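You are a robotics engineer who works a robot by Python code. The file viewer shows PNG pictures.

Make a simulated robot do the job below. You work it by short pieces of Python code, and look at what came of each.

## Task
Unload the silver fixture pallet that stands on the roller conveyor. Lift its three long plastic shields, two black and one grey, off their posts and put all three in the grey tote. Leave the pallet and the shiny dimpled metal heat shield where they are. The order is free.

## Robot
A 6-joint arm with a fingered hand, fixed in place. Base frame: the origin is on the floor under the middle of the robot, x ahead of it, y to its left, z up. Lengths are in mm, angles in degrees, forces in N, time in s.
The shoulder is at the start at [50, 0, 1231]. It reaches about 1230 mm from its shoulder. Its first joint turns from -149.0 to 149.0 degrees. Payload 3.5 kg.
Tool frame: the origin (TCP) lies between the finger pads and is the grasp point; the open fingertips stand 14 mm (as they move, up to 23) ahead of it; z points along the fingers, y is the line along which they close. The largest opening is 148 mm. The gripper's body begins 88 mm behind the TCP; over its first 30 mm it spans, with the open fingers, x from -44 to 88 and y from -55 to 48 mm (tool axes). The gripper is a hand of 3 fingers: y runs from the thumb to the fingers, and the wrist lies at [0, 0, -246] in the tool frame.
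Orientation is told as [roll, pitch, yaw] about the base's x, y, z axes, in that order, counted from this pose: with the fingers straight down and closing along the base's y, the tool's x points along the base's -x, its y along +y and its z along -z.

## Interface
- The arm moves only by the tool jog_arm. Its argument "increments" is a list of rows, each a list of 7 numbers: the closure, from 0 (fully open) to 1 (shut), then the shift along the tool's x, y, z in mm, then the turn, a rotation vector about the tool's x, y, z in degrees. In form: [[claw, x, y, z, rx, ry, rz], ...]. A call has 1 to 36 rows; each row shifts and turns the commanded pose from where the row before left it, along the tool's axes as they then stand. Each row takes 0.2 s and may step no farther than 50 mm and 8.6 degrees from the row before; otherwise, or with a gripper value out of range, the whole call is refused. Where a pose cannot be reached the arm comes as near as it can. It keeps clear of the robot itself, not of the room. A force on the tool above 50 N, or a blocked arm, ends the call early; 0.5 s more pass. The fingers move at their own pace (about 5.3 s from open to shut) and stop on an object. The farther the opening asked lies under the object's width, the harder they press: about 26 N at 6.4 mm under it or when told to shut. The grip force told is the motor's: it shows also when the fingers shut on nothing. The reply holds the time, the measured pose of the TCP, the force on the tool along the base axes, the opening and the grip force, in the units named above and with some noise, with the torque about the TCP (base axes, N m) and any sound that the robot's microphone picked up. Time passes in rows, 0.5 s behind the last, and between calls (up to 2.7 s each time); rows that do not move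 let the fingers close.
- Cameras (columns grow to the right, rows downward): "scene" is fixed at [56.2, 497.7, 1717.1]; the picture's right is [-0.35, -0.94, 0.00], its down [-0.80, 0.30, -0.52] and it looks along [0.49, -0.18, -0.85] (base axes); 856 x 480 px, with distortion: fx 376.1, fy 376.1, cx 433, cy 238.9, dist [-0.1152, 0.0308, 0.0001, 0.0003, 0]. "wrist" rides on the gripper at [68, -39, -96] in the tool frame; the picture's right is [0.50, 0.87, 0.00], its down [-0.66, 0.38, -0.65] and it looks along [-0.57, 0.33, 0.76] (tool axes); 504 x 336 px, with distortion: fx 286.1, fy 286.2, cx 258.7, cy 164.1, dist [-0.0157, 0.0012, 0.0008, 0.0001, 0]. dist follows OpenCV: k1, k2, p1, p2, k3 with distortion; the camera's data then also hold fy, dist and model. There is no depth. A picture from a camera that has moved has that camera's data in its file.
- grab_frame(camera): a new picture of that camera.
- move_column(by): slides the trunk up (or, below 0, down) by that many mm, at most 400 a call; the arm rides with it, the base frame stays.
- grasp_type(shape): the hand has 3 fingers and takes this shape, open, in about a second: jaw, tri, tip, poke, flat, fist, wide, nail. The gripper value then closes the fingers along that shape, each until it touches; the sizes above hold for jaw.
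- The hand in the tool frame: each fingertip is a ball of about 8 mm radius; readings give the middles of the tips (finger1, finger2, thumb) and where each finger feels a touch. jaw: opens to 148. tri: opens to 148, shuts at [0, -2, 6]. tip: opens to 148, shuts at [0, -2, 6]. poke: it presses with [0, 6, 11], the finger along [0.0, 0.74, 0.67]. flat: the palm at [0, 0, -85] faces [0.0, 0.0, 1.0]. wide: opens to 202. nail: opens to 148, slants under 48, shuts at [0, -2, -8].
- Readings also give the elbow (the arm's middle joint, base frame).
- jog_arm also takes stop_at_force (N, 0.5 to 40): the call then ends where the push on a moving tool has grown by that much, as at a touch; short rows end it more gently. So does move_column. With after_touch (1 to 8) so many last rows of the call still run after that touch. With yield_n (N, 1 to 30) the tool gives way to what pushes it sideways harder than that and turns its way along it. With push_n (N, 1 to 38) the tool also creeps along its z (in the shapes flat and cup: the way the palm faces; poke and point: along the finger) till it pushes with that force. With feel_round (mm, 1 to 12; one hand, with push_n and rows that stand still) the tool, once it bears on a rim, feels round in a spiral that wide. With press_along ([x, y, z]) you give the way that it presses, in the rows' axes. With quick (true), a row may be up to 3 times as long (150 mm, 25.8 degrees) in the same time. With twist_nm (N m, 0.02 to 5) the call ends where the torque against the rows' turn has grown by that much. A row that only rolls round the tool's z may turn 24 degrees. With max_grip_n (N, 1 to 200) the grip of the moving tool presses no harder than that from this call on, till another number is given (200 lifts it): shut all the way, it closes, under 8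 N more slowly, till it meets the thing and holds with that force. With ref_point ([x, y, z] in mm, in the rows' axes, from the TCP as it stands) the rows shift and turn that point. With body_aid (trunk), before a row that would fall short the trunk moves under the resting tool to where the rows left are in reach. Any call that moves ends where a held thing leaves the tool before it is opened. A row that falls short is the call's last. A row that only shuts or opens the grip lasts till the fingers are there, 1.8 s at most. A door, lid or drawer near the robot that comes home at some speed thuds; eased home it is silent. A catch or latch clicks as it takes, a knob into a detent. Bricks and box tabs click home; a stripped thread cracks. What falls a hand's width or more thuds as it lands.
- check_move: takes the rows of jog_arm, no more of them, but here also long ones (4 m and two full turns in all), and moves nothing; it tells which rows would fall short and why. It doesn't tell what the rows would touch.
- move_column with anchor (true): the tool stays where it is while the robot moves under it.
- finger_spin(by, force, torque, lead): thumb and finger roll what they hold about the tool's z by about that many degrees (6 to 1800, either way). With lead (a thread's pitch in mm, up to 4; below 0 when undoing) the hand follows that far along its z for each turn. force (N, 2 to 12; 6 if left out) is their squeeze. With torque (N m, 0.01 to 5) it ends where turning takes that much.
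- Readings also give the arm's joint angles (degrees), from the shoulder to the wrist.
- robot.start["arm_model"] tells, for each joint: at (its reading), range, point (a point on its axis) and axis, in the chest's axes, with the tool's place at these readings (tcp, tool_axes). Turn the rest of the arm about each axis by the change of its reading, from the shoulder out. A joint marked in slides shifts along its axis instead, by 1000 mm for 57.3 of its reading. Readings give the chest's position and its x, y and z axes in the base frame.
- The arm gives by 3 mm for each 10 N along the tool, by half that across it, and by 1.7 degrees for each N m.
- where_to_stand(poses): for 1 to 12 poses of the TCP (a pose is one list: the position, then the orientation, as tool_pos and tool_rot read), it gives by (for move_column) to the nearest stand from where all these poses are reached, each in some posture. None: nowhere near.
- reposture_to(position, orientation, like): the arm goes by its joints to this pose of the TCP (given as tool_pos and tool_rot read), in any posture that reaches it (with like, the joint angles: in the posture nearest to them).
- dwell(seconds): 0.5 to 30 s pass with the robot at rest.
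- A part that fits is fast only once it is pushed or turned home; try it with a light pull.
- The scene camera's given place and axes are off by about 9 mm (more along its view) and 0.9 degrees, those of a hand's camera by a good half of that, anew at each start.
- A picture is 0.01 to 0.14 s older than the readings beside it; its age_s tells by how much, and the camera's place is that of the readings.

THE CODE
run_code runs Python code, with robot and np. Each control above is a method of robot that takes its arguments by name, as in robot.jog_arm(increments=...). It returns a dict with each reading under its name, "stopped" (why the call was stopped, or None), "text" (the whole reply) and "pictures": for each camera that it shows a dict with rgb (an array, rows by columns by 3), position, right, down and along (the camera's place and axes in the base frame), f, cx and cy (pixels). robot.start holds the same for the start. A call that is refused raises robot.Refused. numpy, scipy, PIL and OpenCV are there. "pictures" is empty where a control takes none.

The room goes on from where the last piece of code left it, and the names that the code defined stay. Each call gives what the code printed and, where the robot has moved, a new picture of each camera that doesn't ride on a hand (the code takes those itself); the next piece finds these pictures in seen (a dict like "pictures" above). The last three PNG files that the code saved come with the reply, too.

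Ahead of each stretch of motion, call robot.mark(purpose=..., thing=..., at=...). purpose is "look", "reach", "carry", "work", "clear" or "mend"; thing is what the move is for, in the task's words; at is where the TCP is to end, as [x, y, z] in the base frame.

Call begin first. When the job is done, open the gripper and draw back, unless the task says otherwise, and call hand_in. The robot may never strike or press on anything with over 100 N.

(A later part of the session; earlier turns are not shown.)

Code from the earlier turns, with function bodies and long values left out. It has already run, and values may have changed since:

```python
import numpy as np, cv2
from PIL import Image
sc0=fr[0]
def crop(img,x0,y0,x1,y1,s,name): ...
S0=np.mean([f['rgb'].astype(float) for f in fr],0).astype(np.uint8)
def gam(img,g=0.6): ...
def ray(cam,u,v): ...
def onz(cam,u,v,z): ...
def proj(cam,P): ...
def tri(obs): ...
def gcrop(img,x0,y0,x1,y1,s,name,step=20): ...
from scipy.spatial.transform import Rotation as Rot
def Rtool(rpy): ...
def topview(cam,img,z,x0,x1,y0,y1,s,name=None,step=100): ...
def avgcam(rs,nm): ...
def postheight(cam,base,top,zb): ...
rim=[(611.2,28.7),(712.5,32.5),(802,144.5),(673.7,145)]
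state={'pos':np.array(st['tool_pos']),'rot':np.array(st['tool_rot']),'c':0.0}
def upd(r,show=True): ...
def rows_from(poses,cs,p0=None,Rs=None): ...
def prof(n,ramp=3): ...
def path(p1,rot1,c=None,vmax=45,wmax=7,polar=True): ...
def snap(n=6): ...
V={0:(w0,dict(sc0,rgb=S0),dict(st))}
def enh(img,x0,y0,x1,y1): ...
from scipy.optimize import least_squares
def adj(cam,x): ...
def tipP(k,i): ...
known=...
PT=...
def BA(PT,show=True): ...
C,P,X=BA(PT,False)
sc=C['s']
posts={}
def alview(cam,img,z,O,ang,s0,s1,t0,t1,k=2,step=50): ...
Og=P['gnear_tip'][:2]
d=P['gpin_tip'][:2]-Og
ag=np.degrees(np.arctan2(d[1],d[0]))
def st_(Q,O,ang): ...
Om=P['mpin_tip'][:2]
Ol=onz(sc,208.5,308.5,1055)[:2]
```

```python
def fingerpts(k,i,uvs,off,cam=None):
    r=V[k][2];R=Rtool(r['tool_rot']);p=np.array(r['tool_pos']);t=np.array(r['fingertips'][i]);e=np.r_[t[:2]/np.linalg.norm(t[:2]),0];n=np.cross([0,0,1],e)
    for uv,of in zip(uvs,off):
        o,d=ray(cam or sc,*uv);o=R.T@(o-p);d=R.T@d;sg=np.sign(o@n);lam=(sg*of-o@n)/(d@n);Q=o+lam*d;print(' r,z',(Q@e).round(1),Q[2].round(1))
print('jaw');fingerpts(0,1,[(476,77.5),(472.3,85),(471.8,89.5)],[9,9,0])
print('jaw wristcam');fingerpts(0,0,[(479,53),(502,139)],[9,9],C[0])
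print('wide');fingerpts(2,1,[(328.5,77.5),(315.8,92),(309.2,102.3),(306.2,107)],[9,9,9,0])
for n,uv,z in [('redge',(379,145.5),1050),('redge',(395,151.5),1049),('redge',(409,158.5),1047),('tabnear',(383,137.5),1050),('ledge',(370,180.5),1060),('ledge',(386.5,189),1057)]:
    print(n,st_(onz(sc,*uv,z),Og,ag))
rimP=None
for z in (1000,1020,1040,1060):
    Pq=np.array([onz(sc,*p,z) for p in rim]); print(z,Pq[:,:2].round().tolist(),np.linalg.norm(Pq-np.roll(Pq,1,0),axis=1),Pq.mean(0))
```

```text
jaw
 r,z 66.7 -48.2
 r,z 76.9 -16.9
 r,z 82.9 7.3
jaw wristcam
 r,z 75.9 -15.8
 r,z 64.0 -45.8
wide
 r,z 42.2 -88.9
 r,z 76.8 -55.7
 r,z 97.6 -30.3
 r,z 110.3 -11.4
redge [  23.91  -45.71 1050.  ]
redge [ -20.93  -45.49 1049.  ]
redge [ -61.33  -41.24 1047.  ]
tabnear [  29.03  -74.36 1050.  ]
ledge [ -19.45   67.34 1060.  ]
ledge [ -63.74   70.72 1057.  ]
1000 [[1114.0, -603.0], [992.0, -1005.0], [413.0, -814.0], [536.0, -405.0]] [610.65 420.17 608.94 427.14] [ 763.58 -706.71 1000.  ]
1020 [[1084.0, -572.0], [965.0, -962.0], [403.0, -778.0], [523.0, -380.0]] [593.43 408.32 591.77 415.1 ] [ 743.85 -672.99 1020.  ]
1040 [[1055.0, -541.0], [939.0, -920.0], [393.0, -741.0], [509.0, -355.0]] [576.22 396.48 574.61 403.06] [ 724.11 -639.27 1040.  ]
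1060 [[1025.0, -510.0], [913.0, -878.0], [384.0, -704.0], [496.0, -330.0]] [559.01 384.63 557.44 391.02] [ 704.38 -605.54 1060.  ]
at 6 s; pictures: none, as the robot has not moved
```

```python
def xy_(s,t,O,ang):
    e=np.array([np.cos(np.radians(ang)),np.sin(np.radians(ang))]);n=np.array([-e[1],e[0]]); return np.array(O)+s*e+t*n
G=xy_(1,32,Og,ag); print(G)
robot.mark(purpose='reach',thing='grey plastic shield',at=[float(G[0]),float(G[1]),1044])
upd(robot.jog_arm(increments=path([*G,state['pos'][2]],[0,0,ag],polar=False)))
V[3]=snap()
C[3]=adj(V[3][0],X[6:12])
gcrop(V[3][0]['rgb'],0,0,504,336,3,'a.png',20)
Image.fromarray(np.vstack([alview(C[3],V[3][0]['rgb'],z,Og,ag,-150,350,-130,130) for z in (1050,1061)])).save('b.png')
```

```text
[669.32 419.39]
time_s: 7.5
tool_pos: [668.8, 421.1, 1149.4]
tool_rot: [0.2, 0.0, 44.5]
wrist_force: [-0.9, 0.0, 0.2]
ft_torque: [0.0, 0.01, 0.01]
opening: 201.2
gripper_force: 0.2
shape: wide
fingertips: [[95.4, 54.5, -11.2], [-95.2, 55.2, -10.2], [-0.6, -109.1, -14.0]]
joint angles: [-34.2, 0.0, 7.8, 9.9, 0.2, -90.1, -100.4]
elbow: [586.0, 366.2, 1394.2]
joints allow a turn about the tool's z of: [270.0, -70.0]
trunk travel left (down, up): [-911.0, 59.0]
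chest position: [0.1, 0.4, 1395.9]
chest axes: [[1.0, 0.0, 0.0], [0.0, 1.0, -0.0002], [0.0, 0.0002, 1.0]] 
STOPPED: None
at 7 s; pictures: scene, a.png, b.png
```

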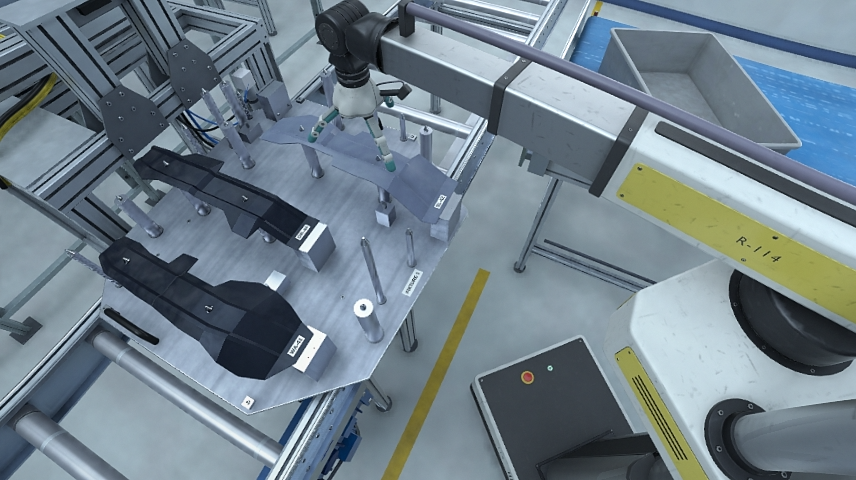

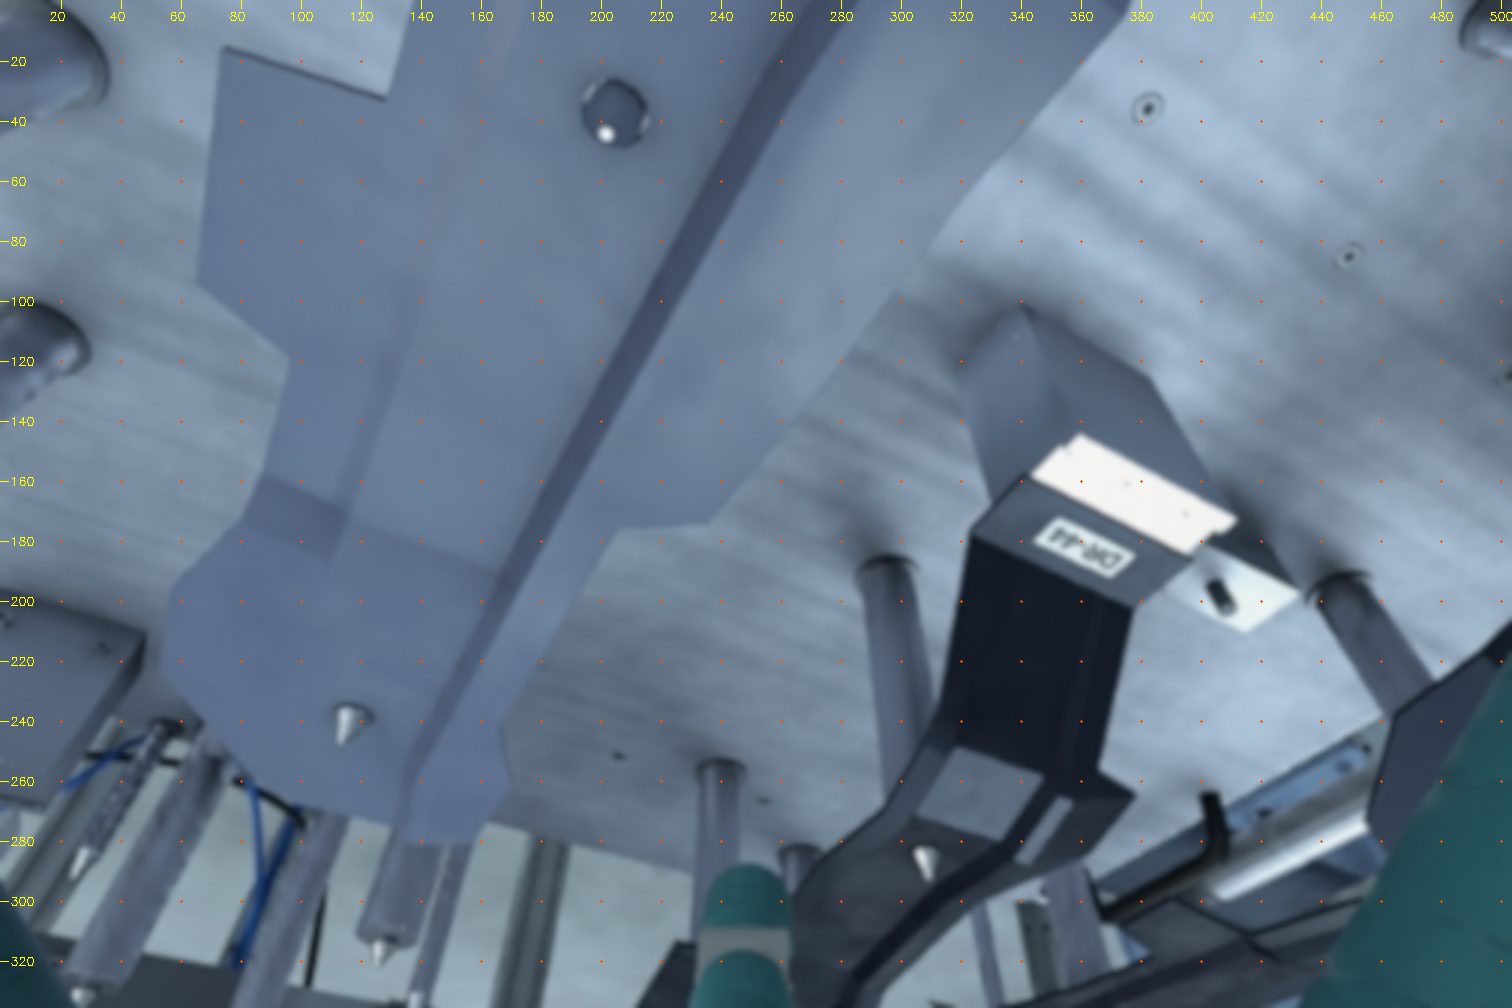

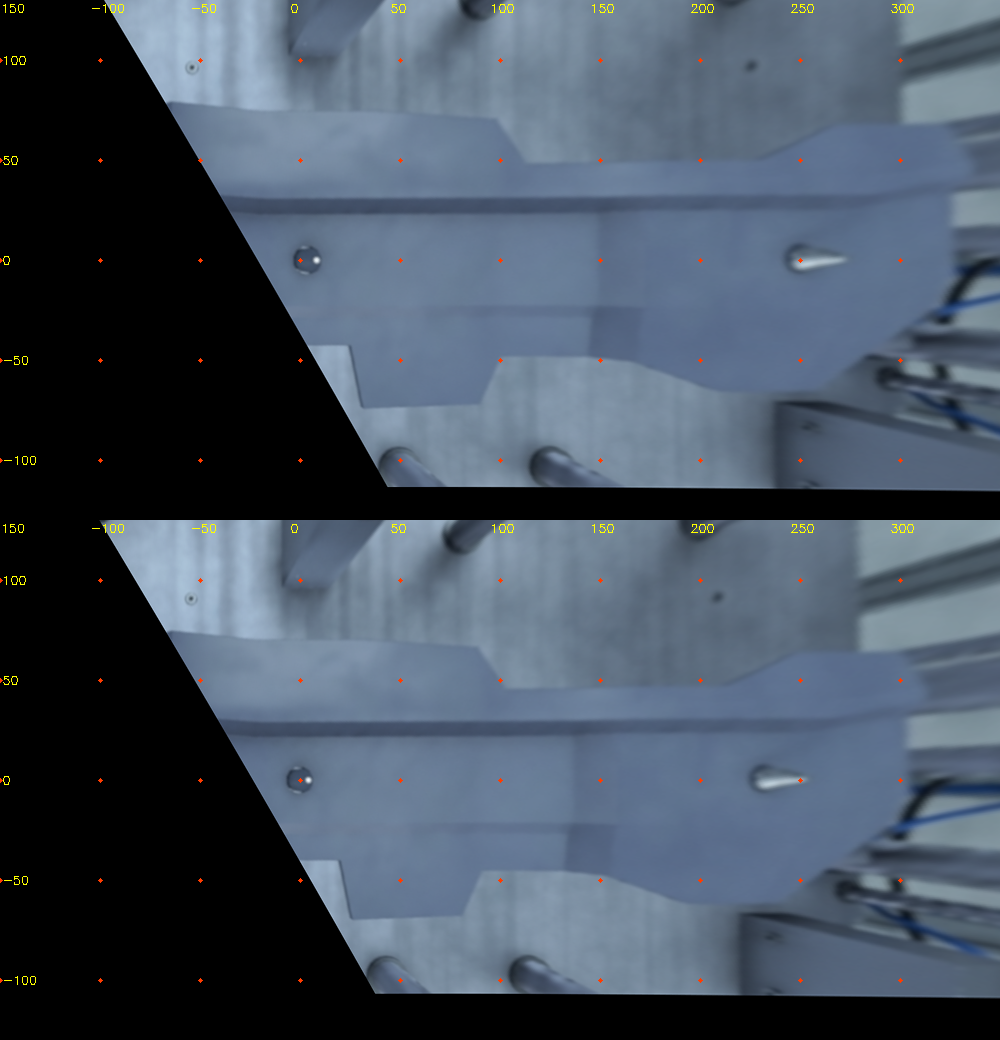

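```python
for n,uv in dict(gpin_tip=(113.5,248),gnear_tip=(201.5,44.5),tab_root=(96.5,118),tab_far=(65,94),lstep_in=(206,176),lstep_out=(236,174),hole1=(254,266.5),mpin_tip=(310,294),mlabel=(361,182),mcornerR=(323,177),mcornerL=(377.5,202),mendR=(342.5,157),mblock=(359.5,144),mnearbase=(295,193)).items(): PT[n][3]=uv
PT['tab_near']={'s':(383,137.5),3:(73.5,15.5)}
PT['tab_nearroot']={'s':(379,145.5),3:(128.5,32.5)}
PT['mtabL']={'s':(246,238.3),2:(464,257),3:(378,264.5)}
PT['mtabLroot']={'s':(258.7,226.7),2:(457,248),3:(366,255)}
C,P,X=BA(PT,False); sc=C['s']; print(X[:12])
for n in ['gnear_tip','gpin_tip','tab_near','tab_nearroot','tab_root','lstep_out','lstep_in']: print(n,st_(P[n],Og,ag))
ok=abs(st_(P['lstep_out'],Og,ag)[1]-66)<4 and abs(P['tab_nearroot'][2]-1050)<5
if ok:
    upd(robot.move_column(by=-105))
    V[4]=snap()
    gcrop(V[4][0]['rgb'],0,0,504,336,2,'a.png',20)
    gcrop(V[4][1]['rgb'],300,80,460,230,7,'b.png',20)
```

```text
[ 4.48 -4.05 11.63  0.28  0.24 -0.48  4.59  0.33  9.37  0.34  0.05 -0.33]
gnear_tip [  -0.04   -0.08 1070.95]
gpin_tip [ 219.53    0.2  1080.25]
tab_near [  30.57  -74.65 1049.56]
tab_nearroot [  21.75  -41.9  1054.42]
tab_root [  97.81  -48.07 1051.54]
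lstep_out [  87.27   66.   1062.22]
lstep_in [  98.12   43.84 1065.69]
time_s: 9.2
tool_pos: [668.6, 419.7, 1044.8]
tool_rot: [0.3, 0.1, 44.6]
wrist_force: [0.4, 0.1, 0.1]
ft_torque: [-0.01, 0.03, -0.03]
opening: 201.2
gripper_force: 0.0
shape: wide
fingertips: [[95.4, 54.5, -11.2], [-95.2, 55.2, -10.2], [-0.6, -109.1, -14.0]]
joint angles: [-34.1, 0.0, 7.8, 9.9, 0.3, -90.1, -100.4]
elbow: [587.4, 364.6, 1292.8]
trunk travel left (down, up): [-806.0, 164.0]
chest position: [-0.2, -0.0, 1290.8]
chest axes: [[1.0, 0.0, 0.0], [0.0, 1.0, -0.0001], [0.0, 0.0001, 1.0]] 
STOPPED: None
at 9 s; pictures: scene, a.png, b.png
```

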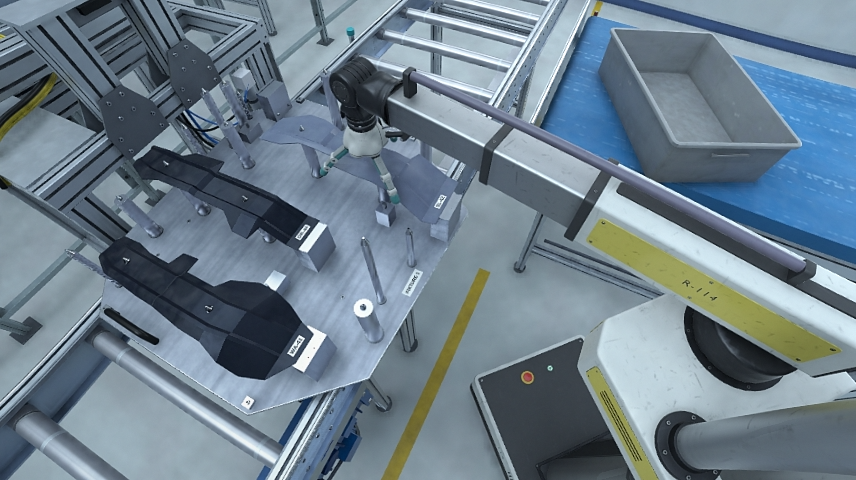

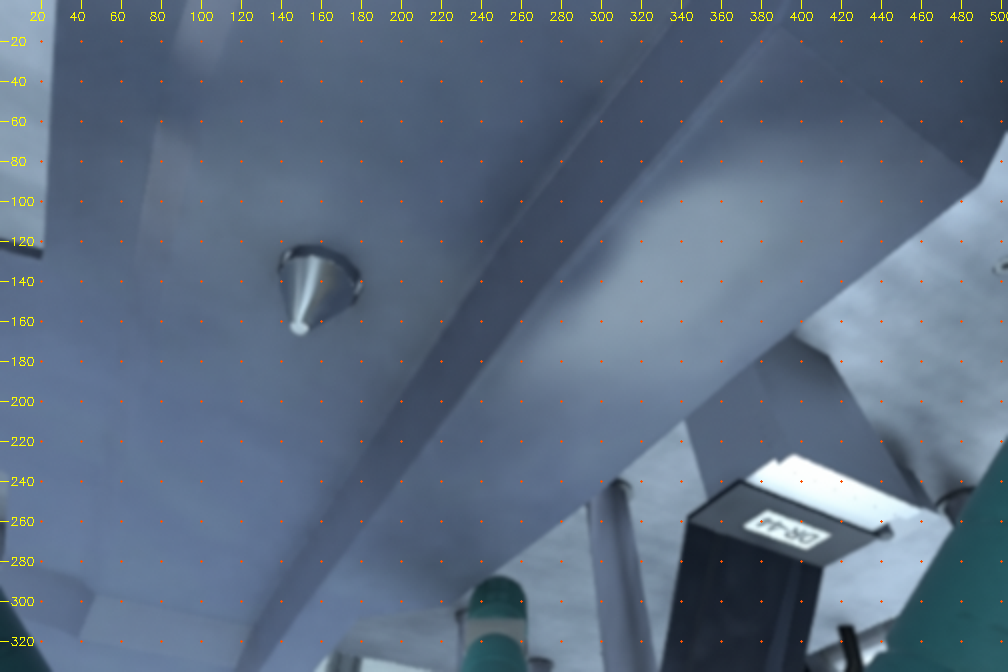

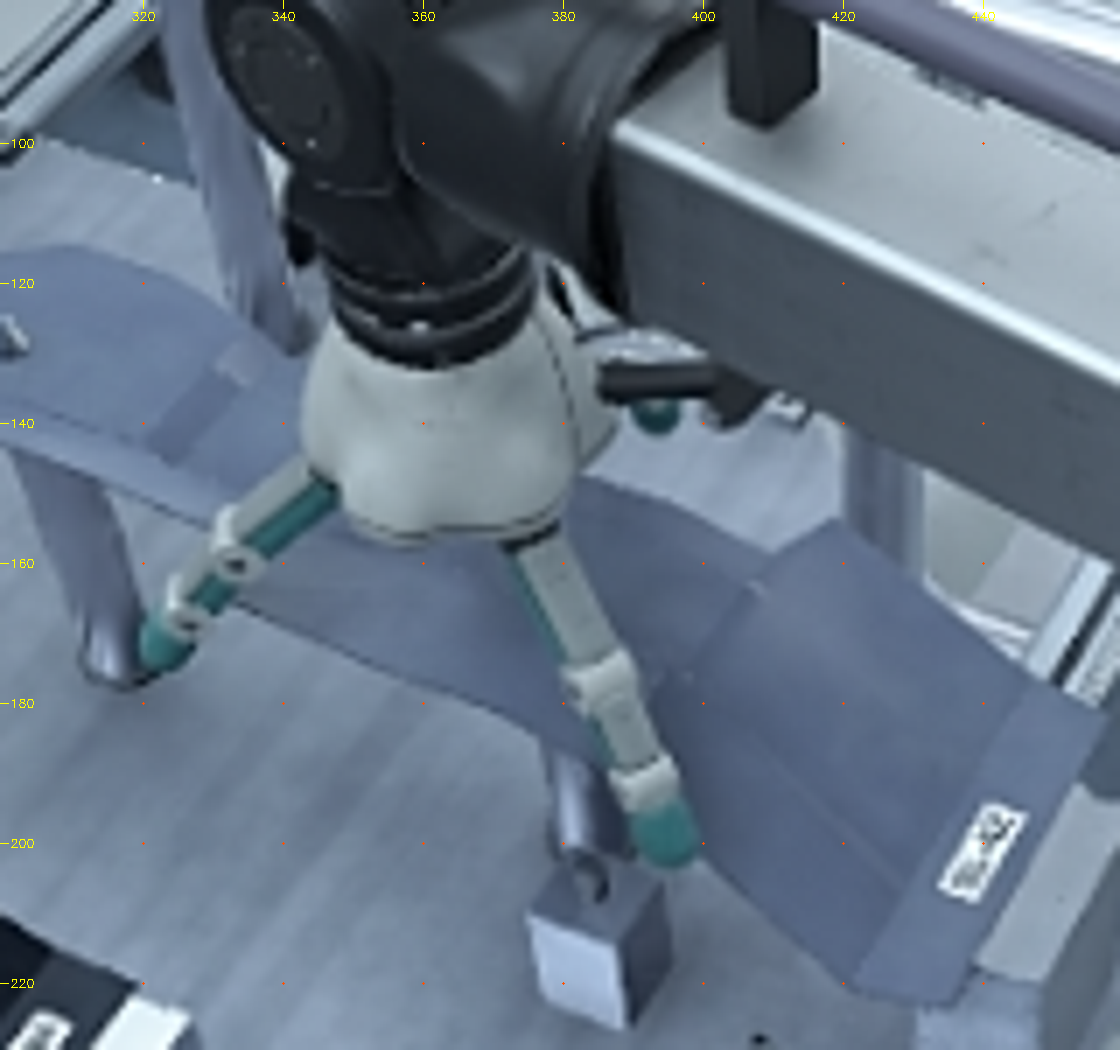

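```python
C[4]=adj(V[4][0],X[6:12])
Q,e=tri([(sc,386.5,189),(C[4],491,91),(C[3],376,2)]);print(st_(Q,Og,ag),e)
Q,e=tri([(sc,379,145.5),(C[4],21,128),(C[3],128.5,32.5)]);print(st_(Q,Og,ag),e)
for z in (985,990,995,1000): print(st_(onz(sc,421,220.5,z),Og,ag),st_(onz(sc,435,223,z),Og,ag),st_(onz(sc,458,182,z),Og,ag))
print(postheight(sc,(446.5,242),(448,219.5),900))
```

```text
[ -65.9    74.29 1062.4 ] [0.3, 0.8, 0.7]
[  21.28  -41.24 1055.2 ] [0.4, 0.6, 0.5]
[-147.3    70.05  985.  ] [-179.7    62.23  985.  ] [-178.64  -74.74  985.  ]
[-148.91   73.08  990.  ] [-181.09   65.3   990.  ] [-180.04  -70.72  990.  ]
[-150.52   76.1   995.  ] [-182.47   68.38  995.  ] [-181.43  -66.7   995.  ]
[-152.13   79.12 1000.  ] [-183.86   71.46 1000.  ] [-182.82  -62.68 1000.  ]
(array([509.18, 285.83, 900.  ]), array([509.35, 286.18, 999.64]))
at 9 s; pictures: none, as the robot has not moved
```

```python
upd(robot.jog_arm(increments=[[1,0,4,0,0,0,0],[1,0,0,0,0,0,0]]+[[1,0,0,0,0,0,0]]*6)); state['c']=1
V[5]=snap()
gcrop(V[5][0]['rgb'],0,0,504,336,2,'a.png',20)
gcrop(V[5][1]['rgb'],240,80,480,250,5,'b.png',20)
```

```text
time_s: 11.3
tool_pos: [664.9, 422.8, 1045.1]
tool_rot: [0.3, 0.1, 44.6]
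wrist_force: [1.0, 0.0, 0.8]
mean force: [0.03, 0.14, 0.15]
ft_torque: [0.02, 0.03, 0.05]
opening: 163.1
gripper_force: 13.3
shape: wide
fingertips: [[82.8, 47.4, -2.8], [-72.7, 43.0, 4.5], [-0.2, -85.8, 3.1]]
touch: [-, [-67.1, 31.9, -21.2], [0.4, -78.0, -12.3]]
joint angles: [-34.4, 0.0, 7.7, 9.8, 0.2, -90.1, -100.2]
elbow: [585.2, 365.4, 1289.6]
joints allow a turn about the tool's z of: [270.0, -70.0]
trunk travel left (down, up): [-806.0, 164.0]
chest position: [-0.2, -0.0, 1290.8]
chest axes: [[1.0, 0.0, 0.0], [0.0, 1.0, -0.0001], [0.0, 0.0001, 1.0]] 
STOPPED: None
at 11 s; pictures: scene, a.png, b.png
```

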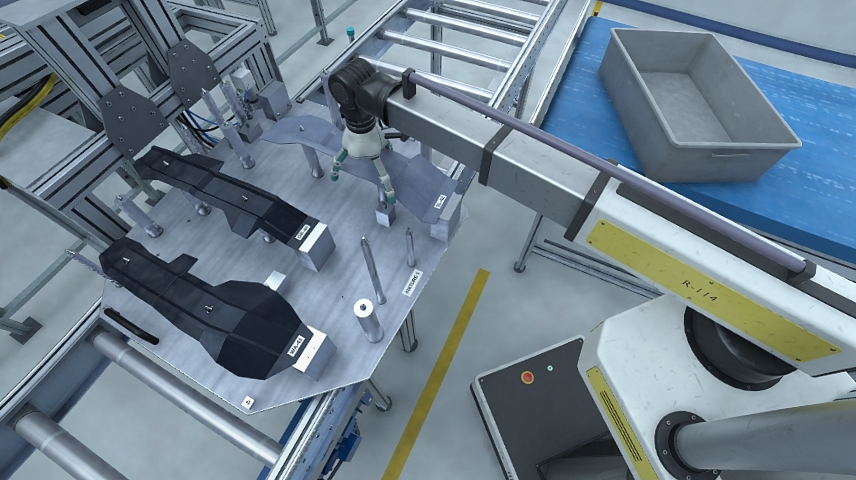

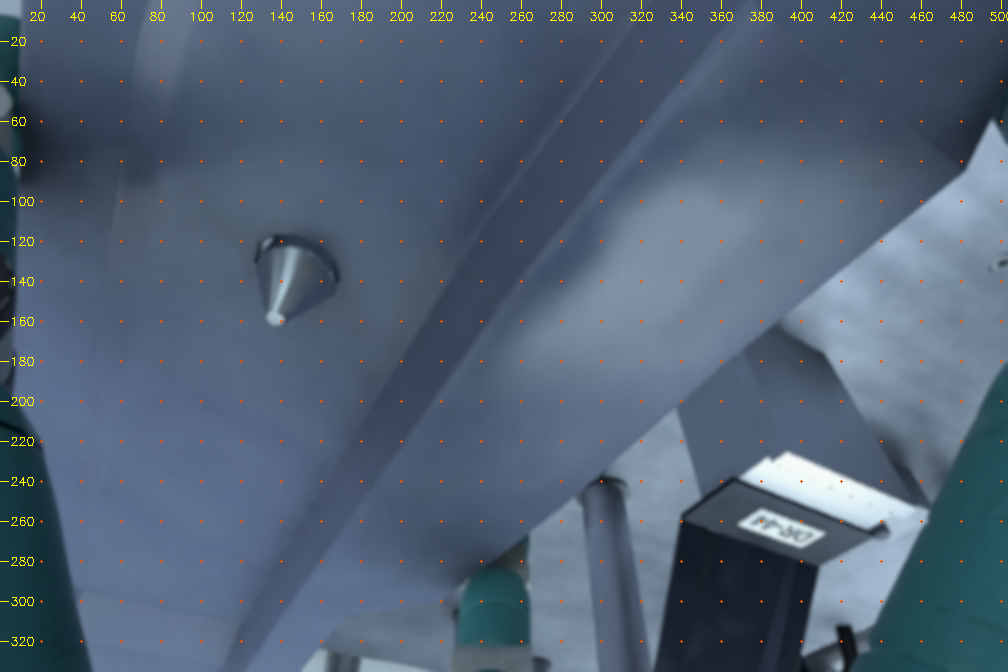

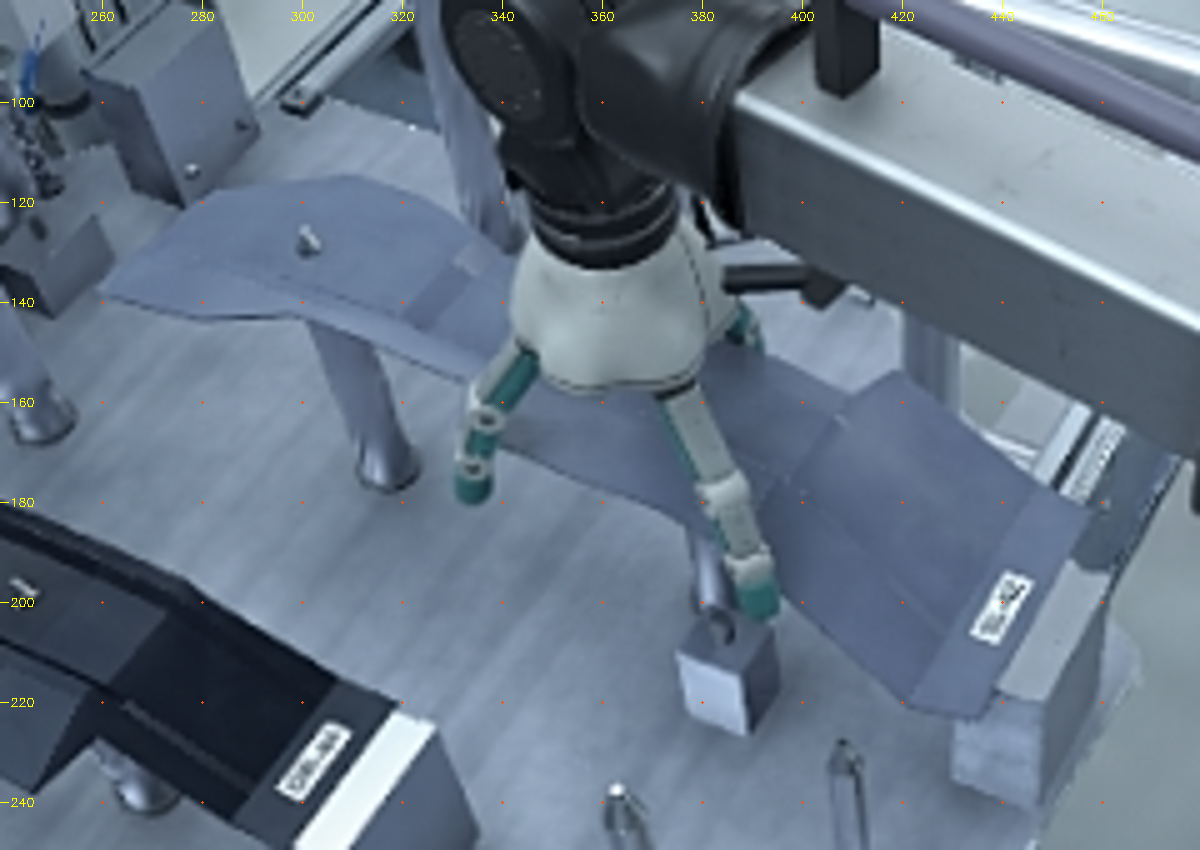

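```python
upd(robot.jog_arm(increments=[[1,0,0,0,0,0,0]]*2))
```

```text
time_s: 12.2
tool_pos: [662.7, 425.1, 1045.3]
tool_rot: [-0.1, 0.1, 44.4]
wrist_force: [-1.9, 5.0, 13.4]
mean force: [-1.08, 2.05, 6.97]
ft_torque: [-0.33, -0.21, -0.14]
opening: 133.7
gripper_force: 26.4
shape: wide
fingertips: [[55.3, 41.4, 7.1], [-47.0, 34.0, 9.0], [0.0, -88.3, 1.9]]
touch: [[60.4, 34.8, -17.3], [-53.1, 29.8, -20.2], [0.4, -81.0, -10.5]]
joint angles: [-34.6, 0.0, 7.8, 9.8, 0.0, -90.2, -99.8]
elbow: [583.5, 366.9, 1290.4]
joints allow a turn about the tool's z of: [270.0, -70.0]
trunk travel left (down, up): [-806.0, 164.0]
chest position: [-0.9, 0.1, 1291.3]
chest axes: [[1.0, 0.0006, 0.0011], [-0.0006, 1.0, -0.0001], [-0.0011, 0.0001, 1.0]] 
STOPPED: None
at 12 s; pictures: scene
```

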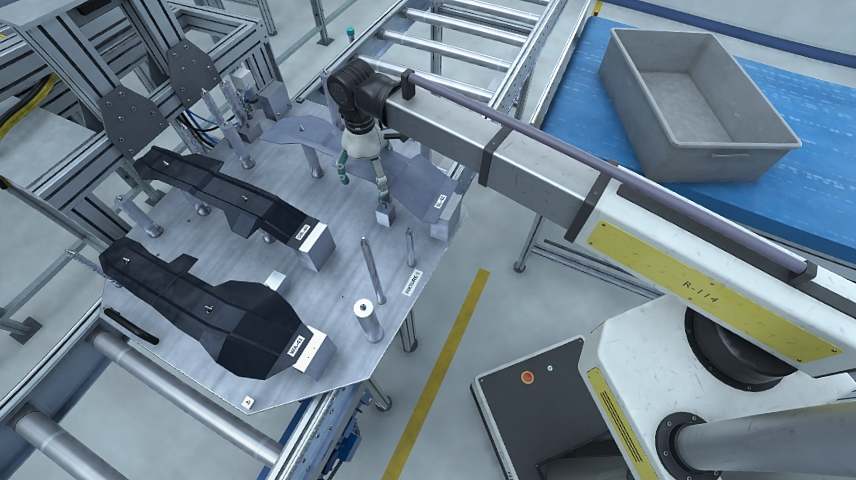

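```python
V[6]=snap()
gcrop(V[6][0]['rgb'],0,0,504,336,2,'a.png',20)
gcrop(V[6][1]['rgb'],240,80,480,250,5,'b.png',20)
print(robot.check_move(increments=[[1,0,0,0,0,0,0]])['text'])
print([tipP(6,i) for i in range(3)])
```

```text
every row is in reach
fingertips at the last pose, as now bent (base frame): [[597.0, 414.0, 1038.0], [674.0, 481.0, 1036.0], [728.0, 360.0, 1043.0]]
[array([ 594.22,  415.97, 1038.22]), array([ 672.49,  482.25, 1036.16]), array([ 724.48,  362.01, 1043.55])]
at 12 s; pictures: scene, a.png, b.png
```

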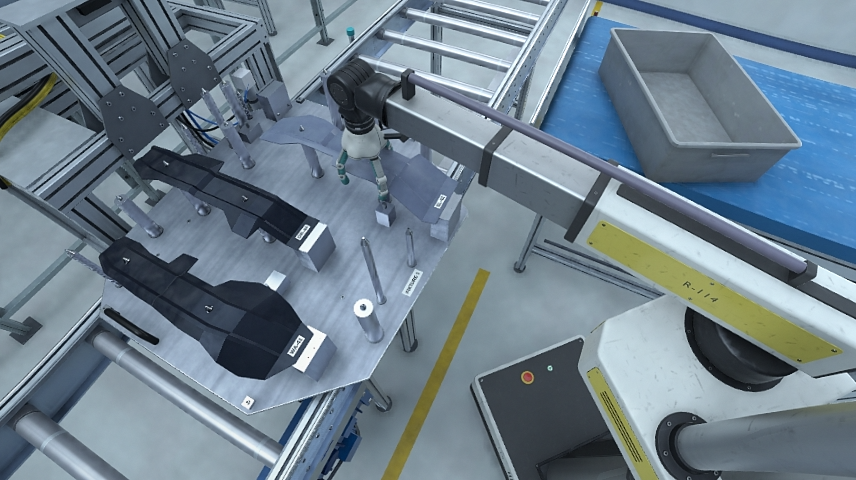

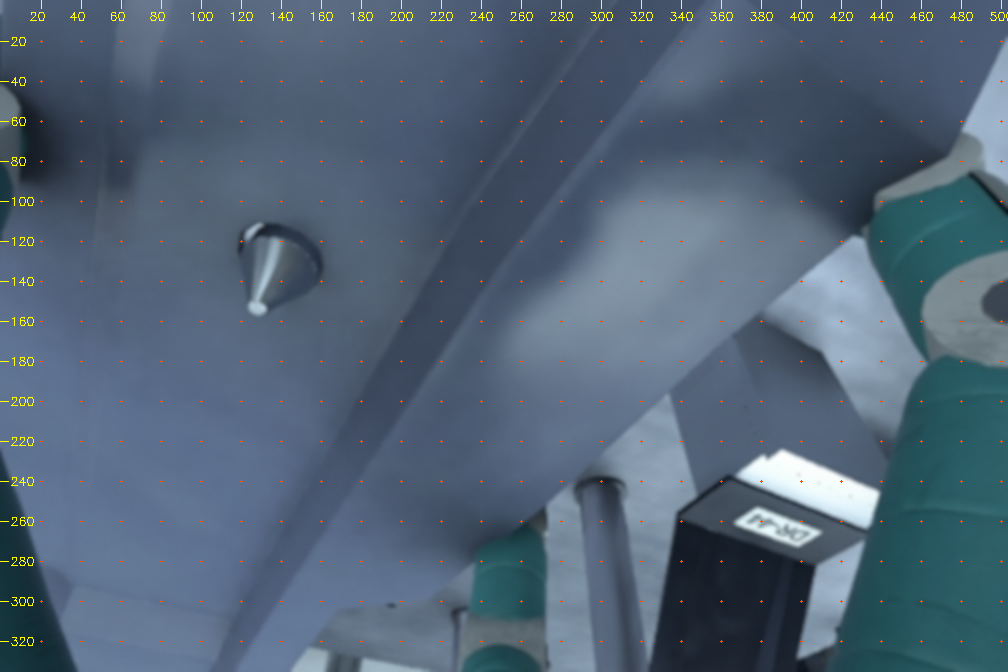

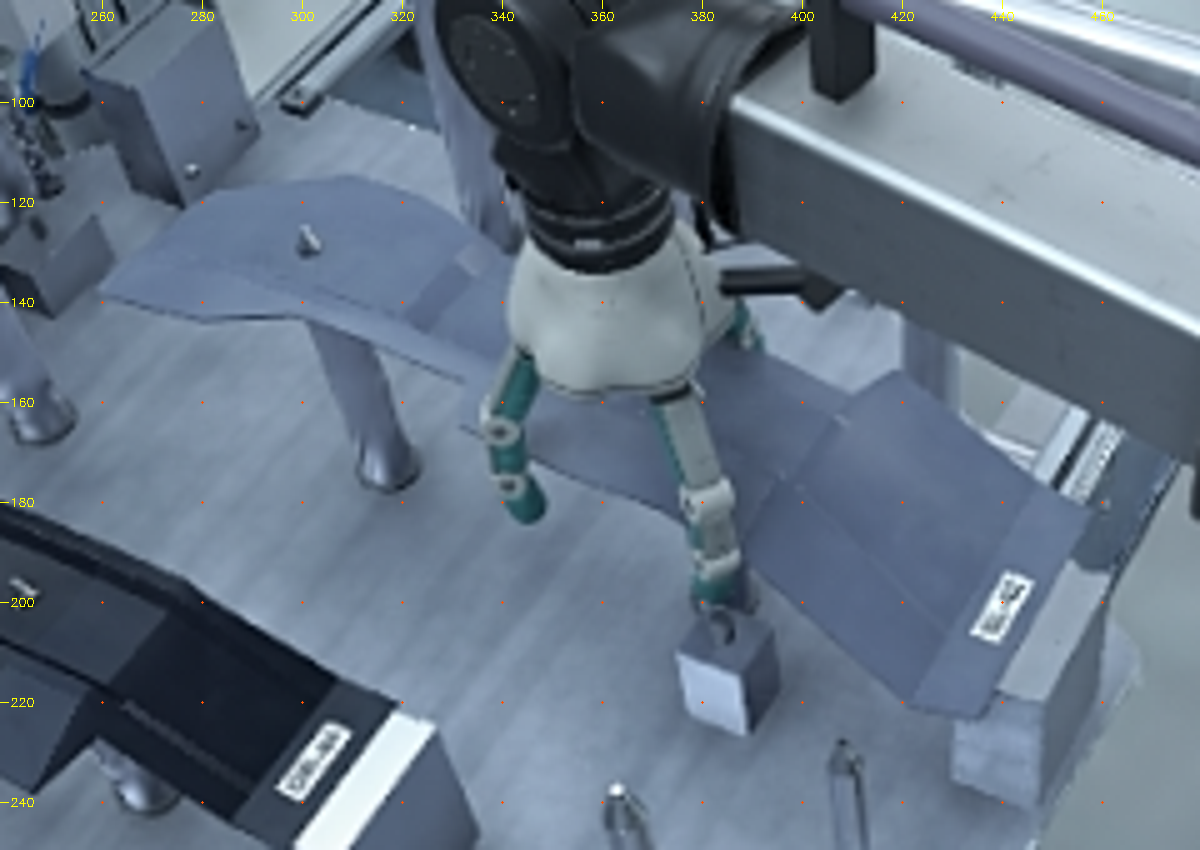

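```python
robot.mark(purpose='carry',thing='grey plastic shield',at=[690,-700,900])
upd(robot.move_column(by=30,stop_at_force=35))
V[7]=snap()
gcrop(V[7][0]['rgb'],0,0,504,336,2,'a.png',20)
gcrop(V[7][1]['rgb'],240,60,480,250,5,'b.png',20)
```

```text
time_s: 14.8
tool_pos: [666.0, 421.6, 1076.0]
tool_rot: [-1.7, -0.1, 44.8]
wrist_force: [4.2, -3.3, 10.1]
ft_torque: [-0.63, -0.55, 0.03]
opening: 77.9
gripper_force: 7.9
shape: wide
fingertips: [[36.1, 22.6, 4.5], [-29.6, 19.0, 5.5], [-0.5, -53.5, 6.0]]
touch: [[50.8, 24.0, -32.8], [-46.8, 22.0, -29.6], [0.8, -51.5, 10.5]]
joint angles: [-34.9, 0.0, 7.7, 9.8, -1.6, -89.7, -99.8]
elbow: [580.3, 371.8, 1318.7]
trunk travel left (down, up): [-836.0, 134.0]
chest position: [-0.7, -0.3, 1321.2]
chest axes: [[1.0, 0.0009, 0.0003], [-0.0009, 1.0, 0.0006], [-0.0003, -0.0006, 1.0]] 
STOPPED: None
at 15 s; pictures: scene, a.png, b.png
```

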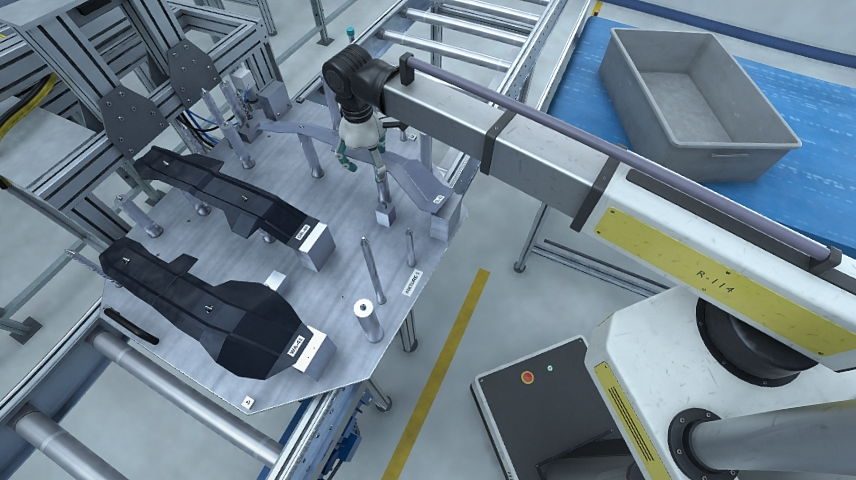

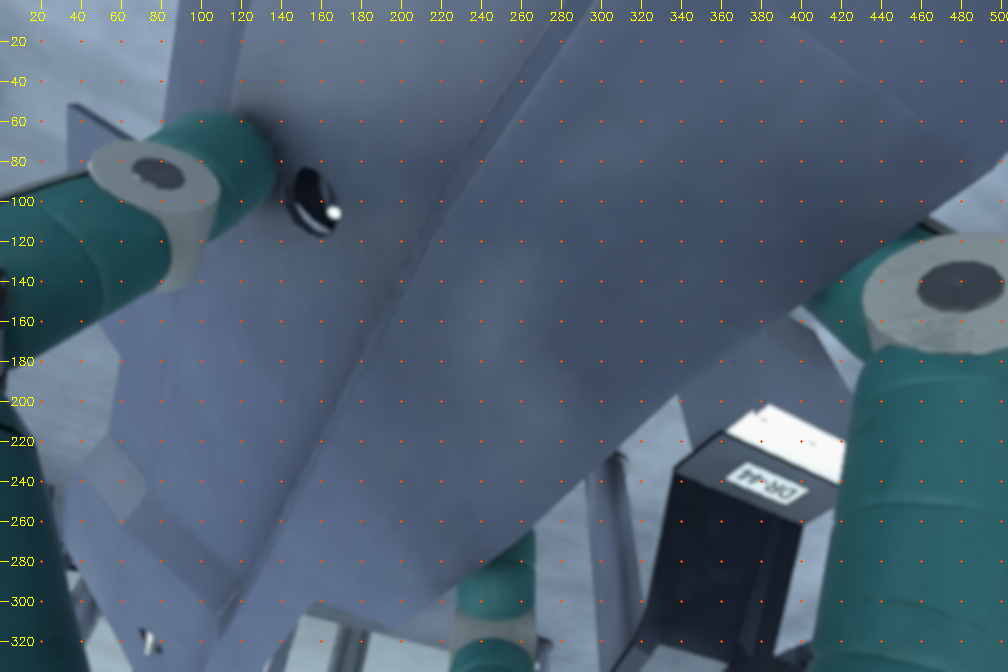

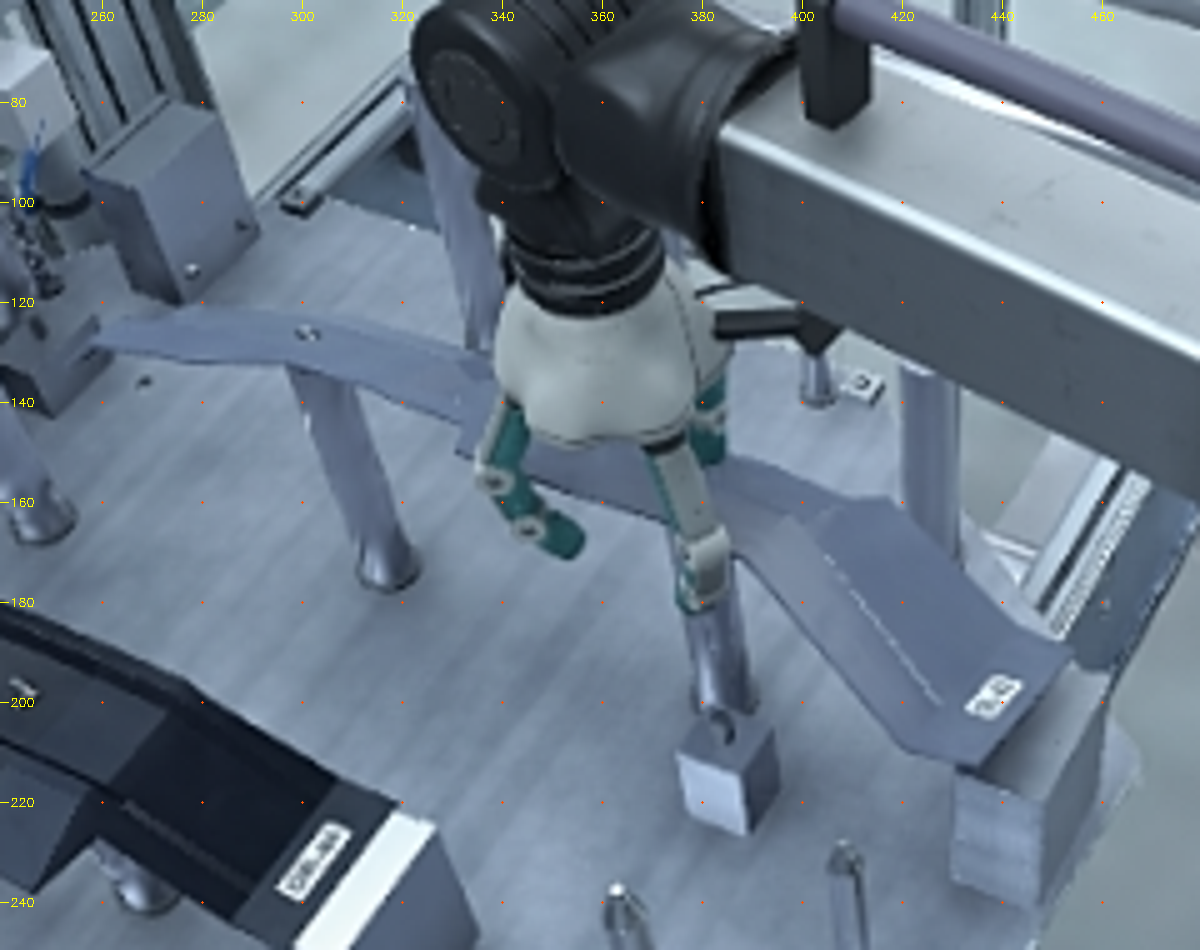

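```python
V[8]=snap(3)
gcrop(V[8][0]['rgb'],0,0,504,336,2,'a.png',20)
gcrop(V[8][1]['rgb'],240,60,480,250,5,'b.png',20)
print(robot.check_move(increments=[[1,0,0,0,0,0,0]])['text'])
print([tipP(7,i) for i in range(3)])
```

```text
every row is in reach
fingertips at the last pose, as now bent (base frame): [[623.0, 414.0, 1070.0], [673.0, 458.0, 1070.0], [703.0, 385.0, 1069.0]]
[array([ 624.57,  412.1 , 1070.77]), array([ 673.74,  455.82, 1069.99]), array([ 704.17,  383.89, 1071.59])]
at 15 s; pictures: scene, a.png, b.png
```

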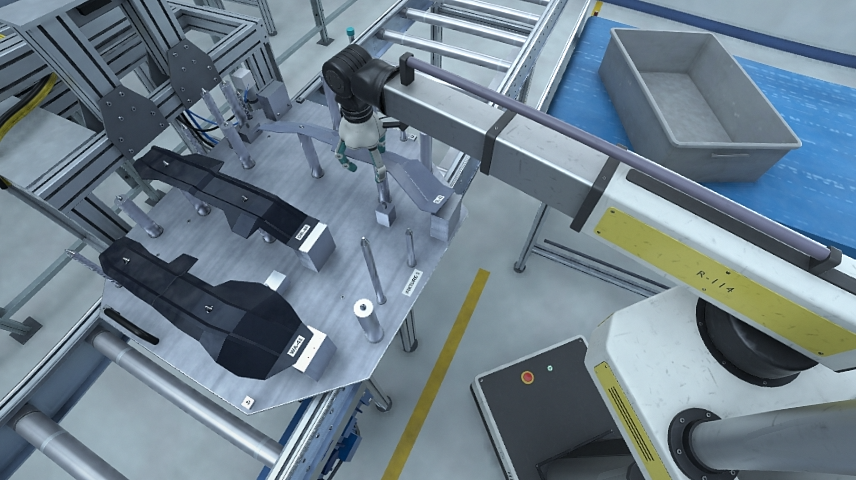

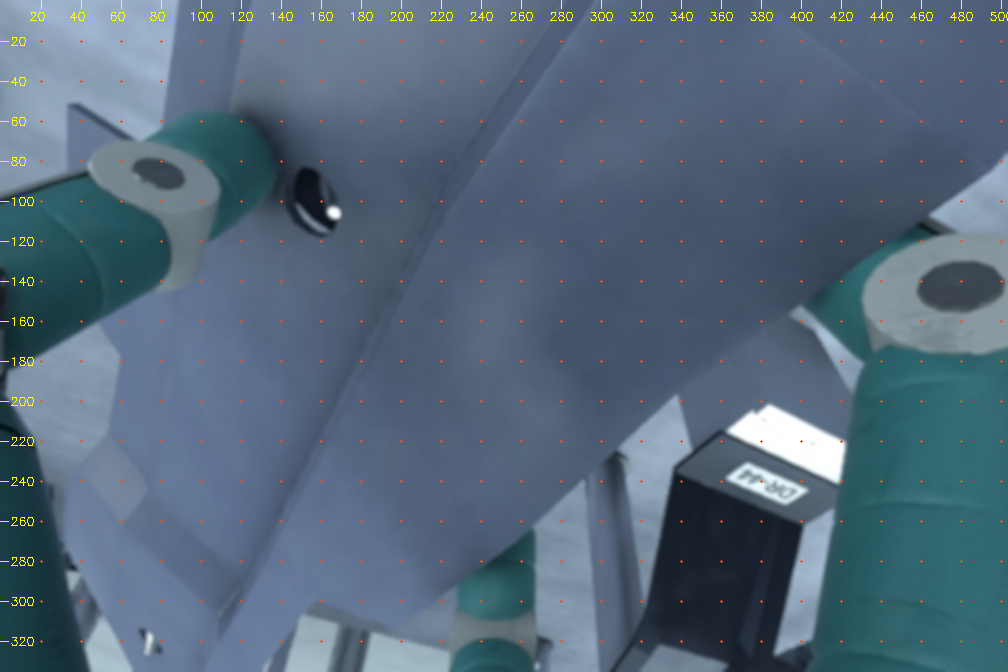

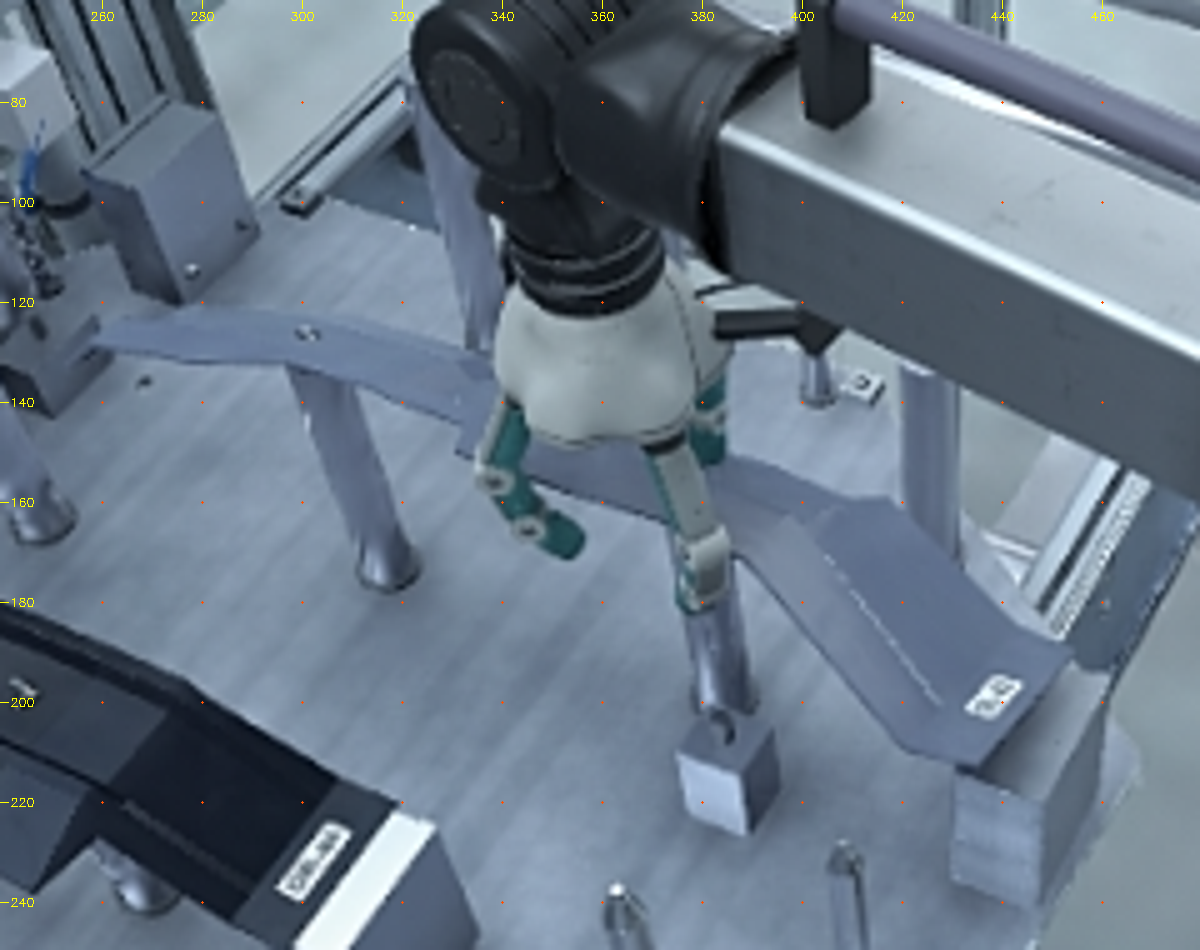

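```python
print('V5');fingerpts(5,1,[(336.8,163.5),(334.3,173.2),(334.3,177)],[9,9,0])
print('V6');fingerpts(6,1,[(339.5,166),(341.5,176.7),(344.7,180.5)],[9,9,0])
print('V7');fingerpts(7,1,[(338.3,156),(345,165.5),(353,167.7)],[9,9,0])
print('V7 thumb');fingerpts(7,2,[(79,86)],[9],adj(V[7][0],X[6:12]))
robot.mark(purpose='mend',thing='grey plastic shield',at=[666,422,1040])
upd(robot.jog_arm(increments=[[float(c),0,0,0,0,0,0] for c in np.linspace(0.56,0,15)])); state['c']=0
V[9]=snap()
gcrop(V[9][0]['rgb'],0,0,504,336,2,'a.png',20)
gcrop(V[9][1]['rgb'],240,60,480,250,5,'b.png',20)
```

```text
V5
 r,z 68.0 -48.6
 r,z 79.9 -17.8
 r,z 85.1 4.9
V6
 r,z 60.7 -48.9
 r,z 63.2 -13.7
 r,z 60.0 10.7
V7
 r,z 60.1 -44.2
 r,z 52.0 -11.9
 r,z 37.6 8.3
V7 thumb
 r,z 58.8 -15.0
time_s: 24.9
tool_pos: [666.2, 422.4, 1075.8]
tool_rot: [-1.7, -0.1, 44.8]
wrist_force: [0.2, 1.0, 0.3]
mean force: [0.1, 0.06, 0.6]
ft_torque: [0.01, -0.01, -0.02]
opening: 200.7
gripper_force: 0.1
shape: wide
fingertips: [[94.6, 53.9, -11.3], [-94.9, 54.8, -12.4], [-0.5, -109.3, -12.9]]
joint angles: [-34.9, 0.0, 7.7, 9.8, -1.6, -89.6, -99.9]
elbow: [580.3, 371.8, 1318.7]
joints allow a turn about the tool's z of: [270.0, -70.0]
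trunk travel left (down, up): [-836.0, 134.0]
chest position: [0.5, -0.1, 1322.2]
chest axes: [[1.0, 0.0, 0.0], [0.0, 1.0, -0.0001], [0.0, 0.0001, 1.0]] 
STOPPED: None
at 25 s; pictures: scene, a.png, b.png
```

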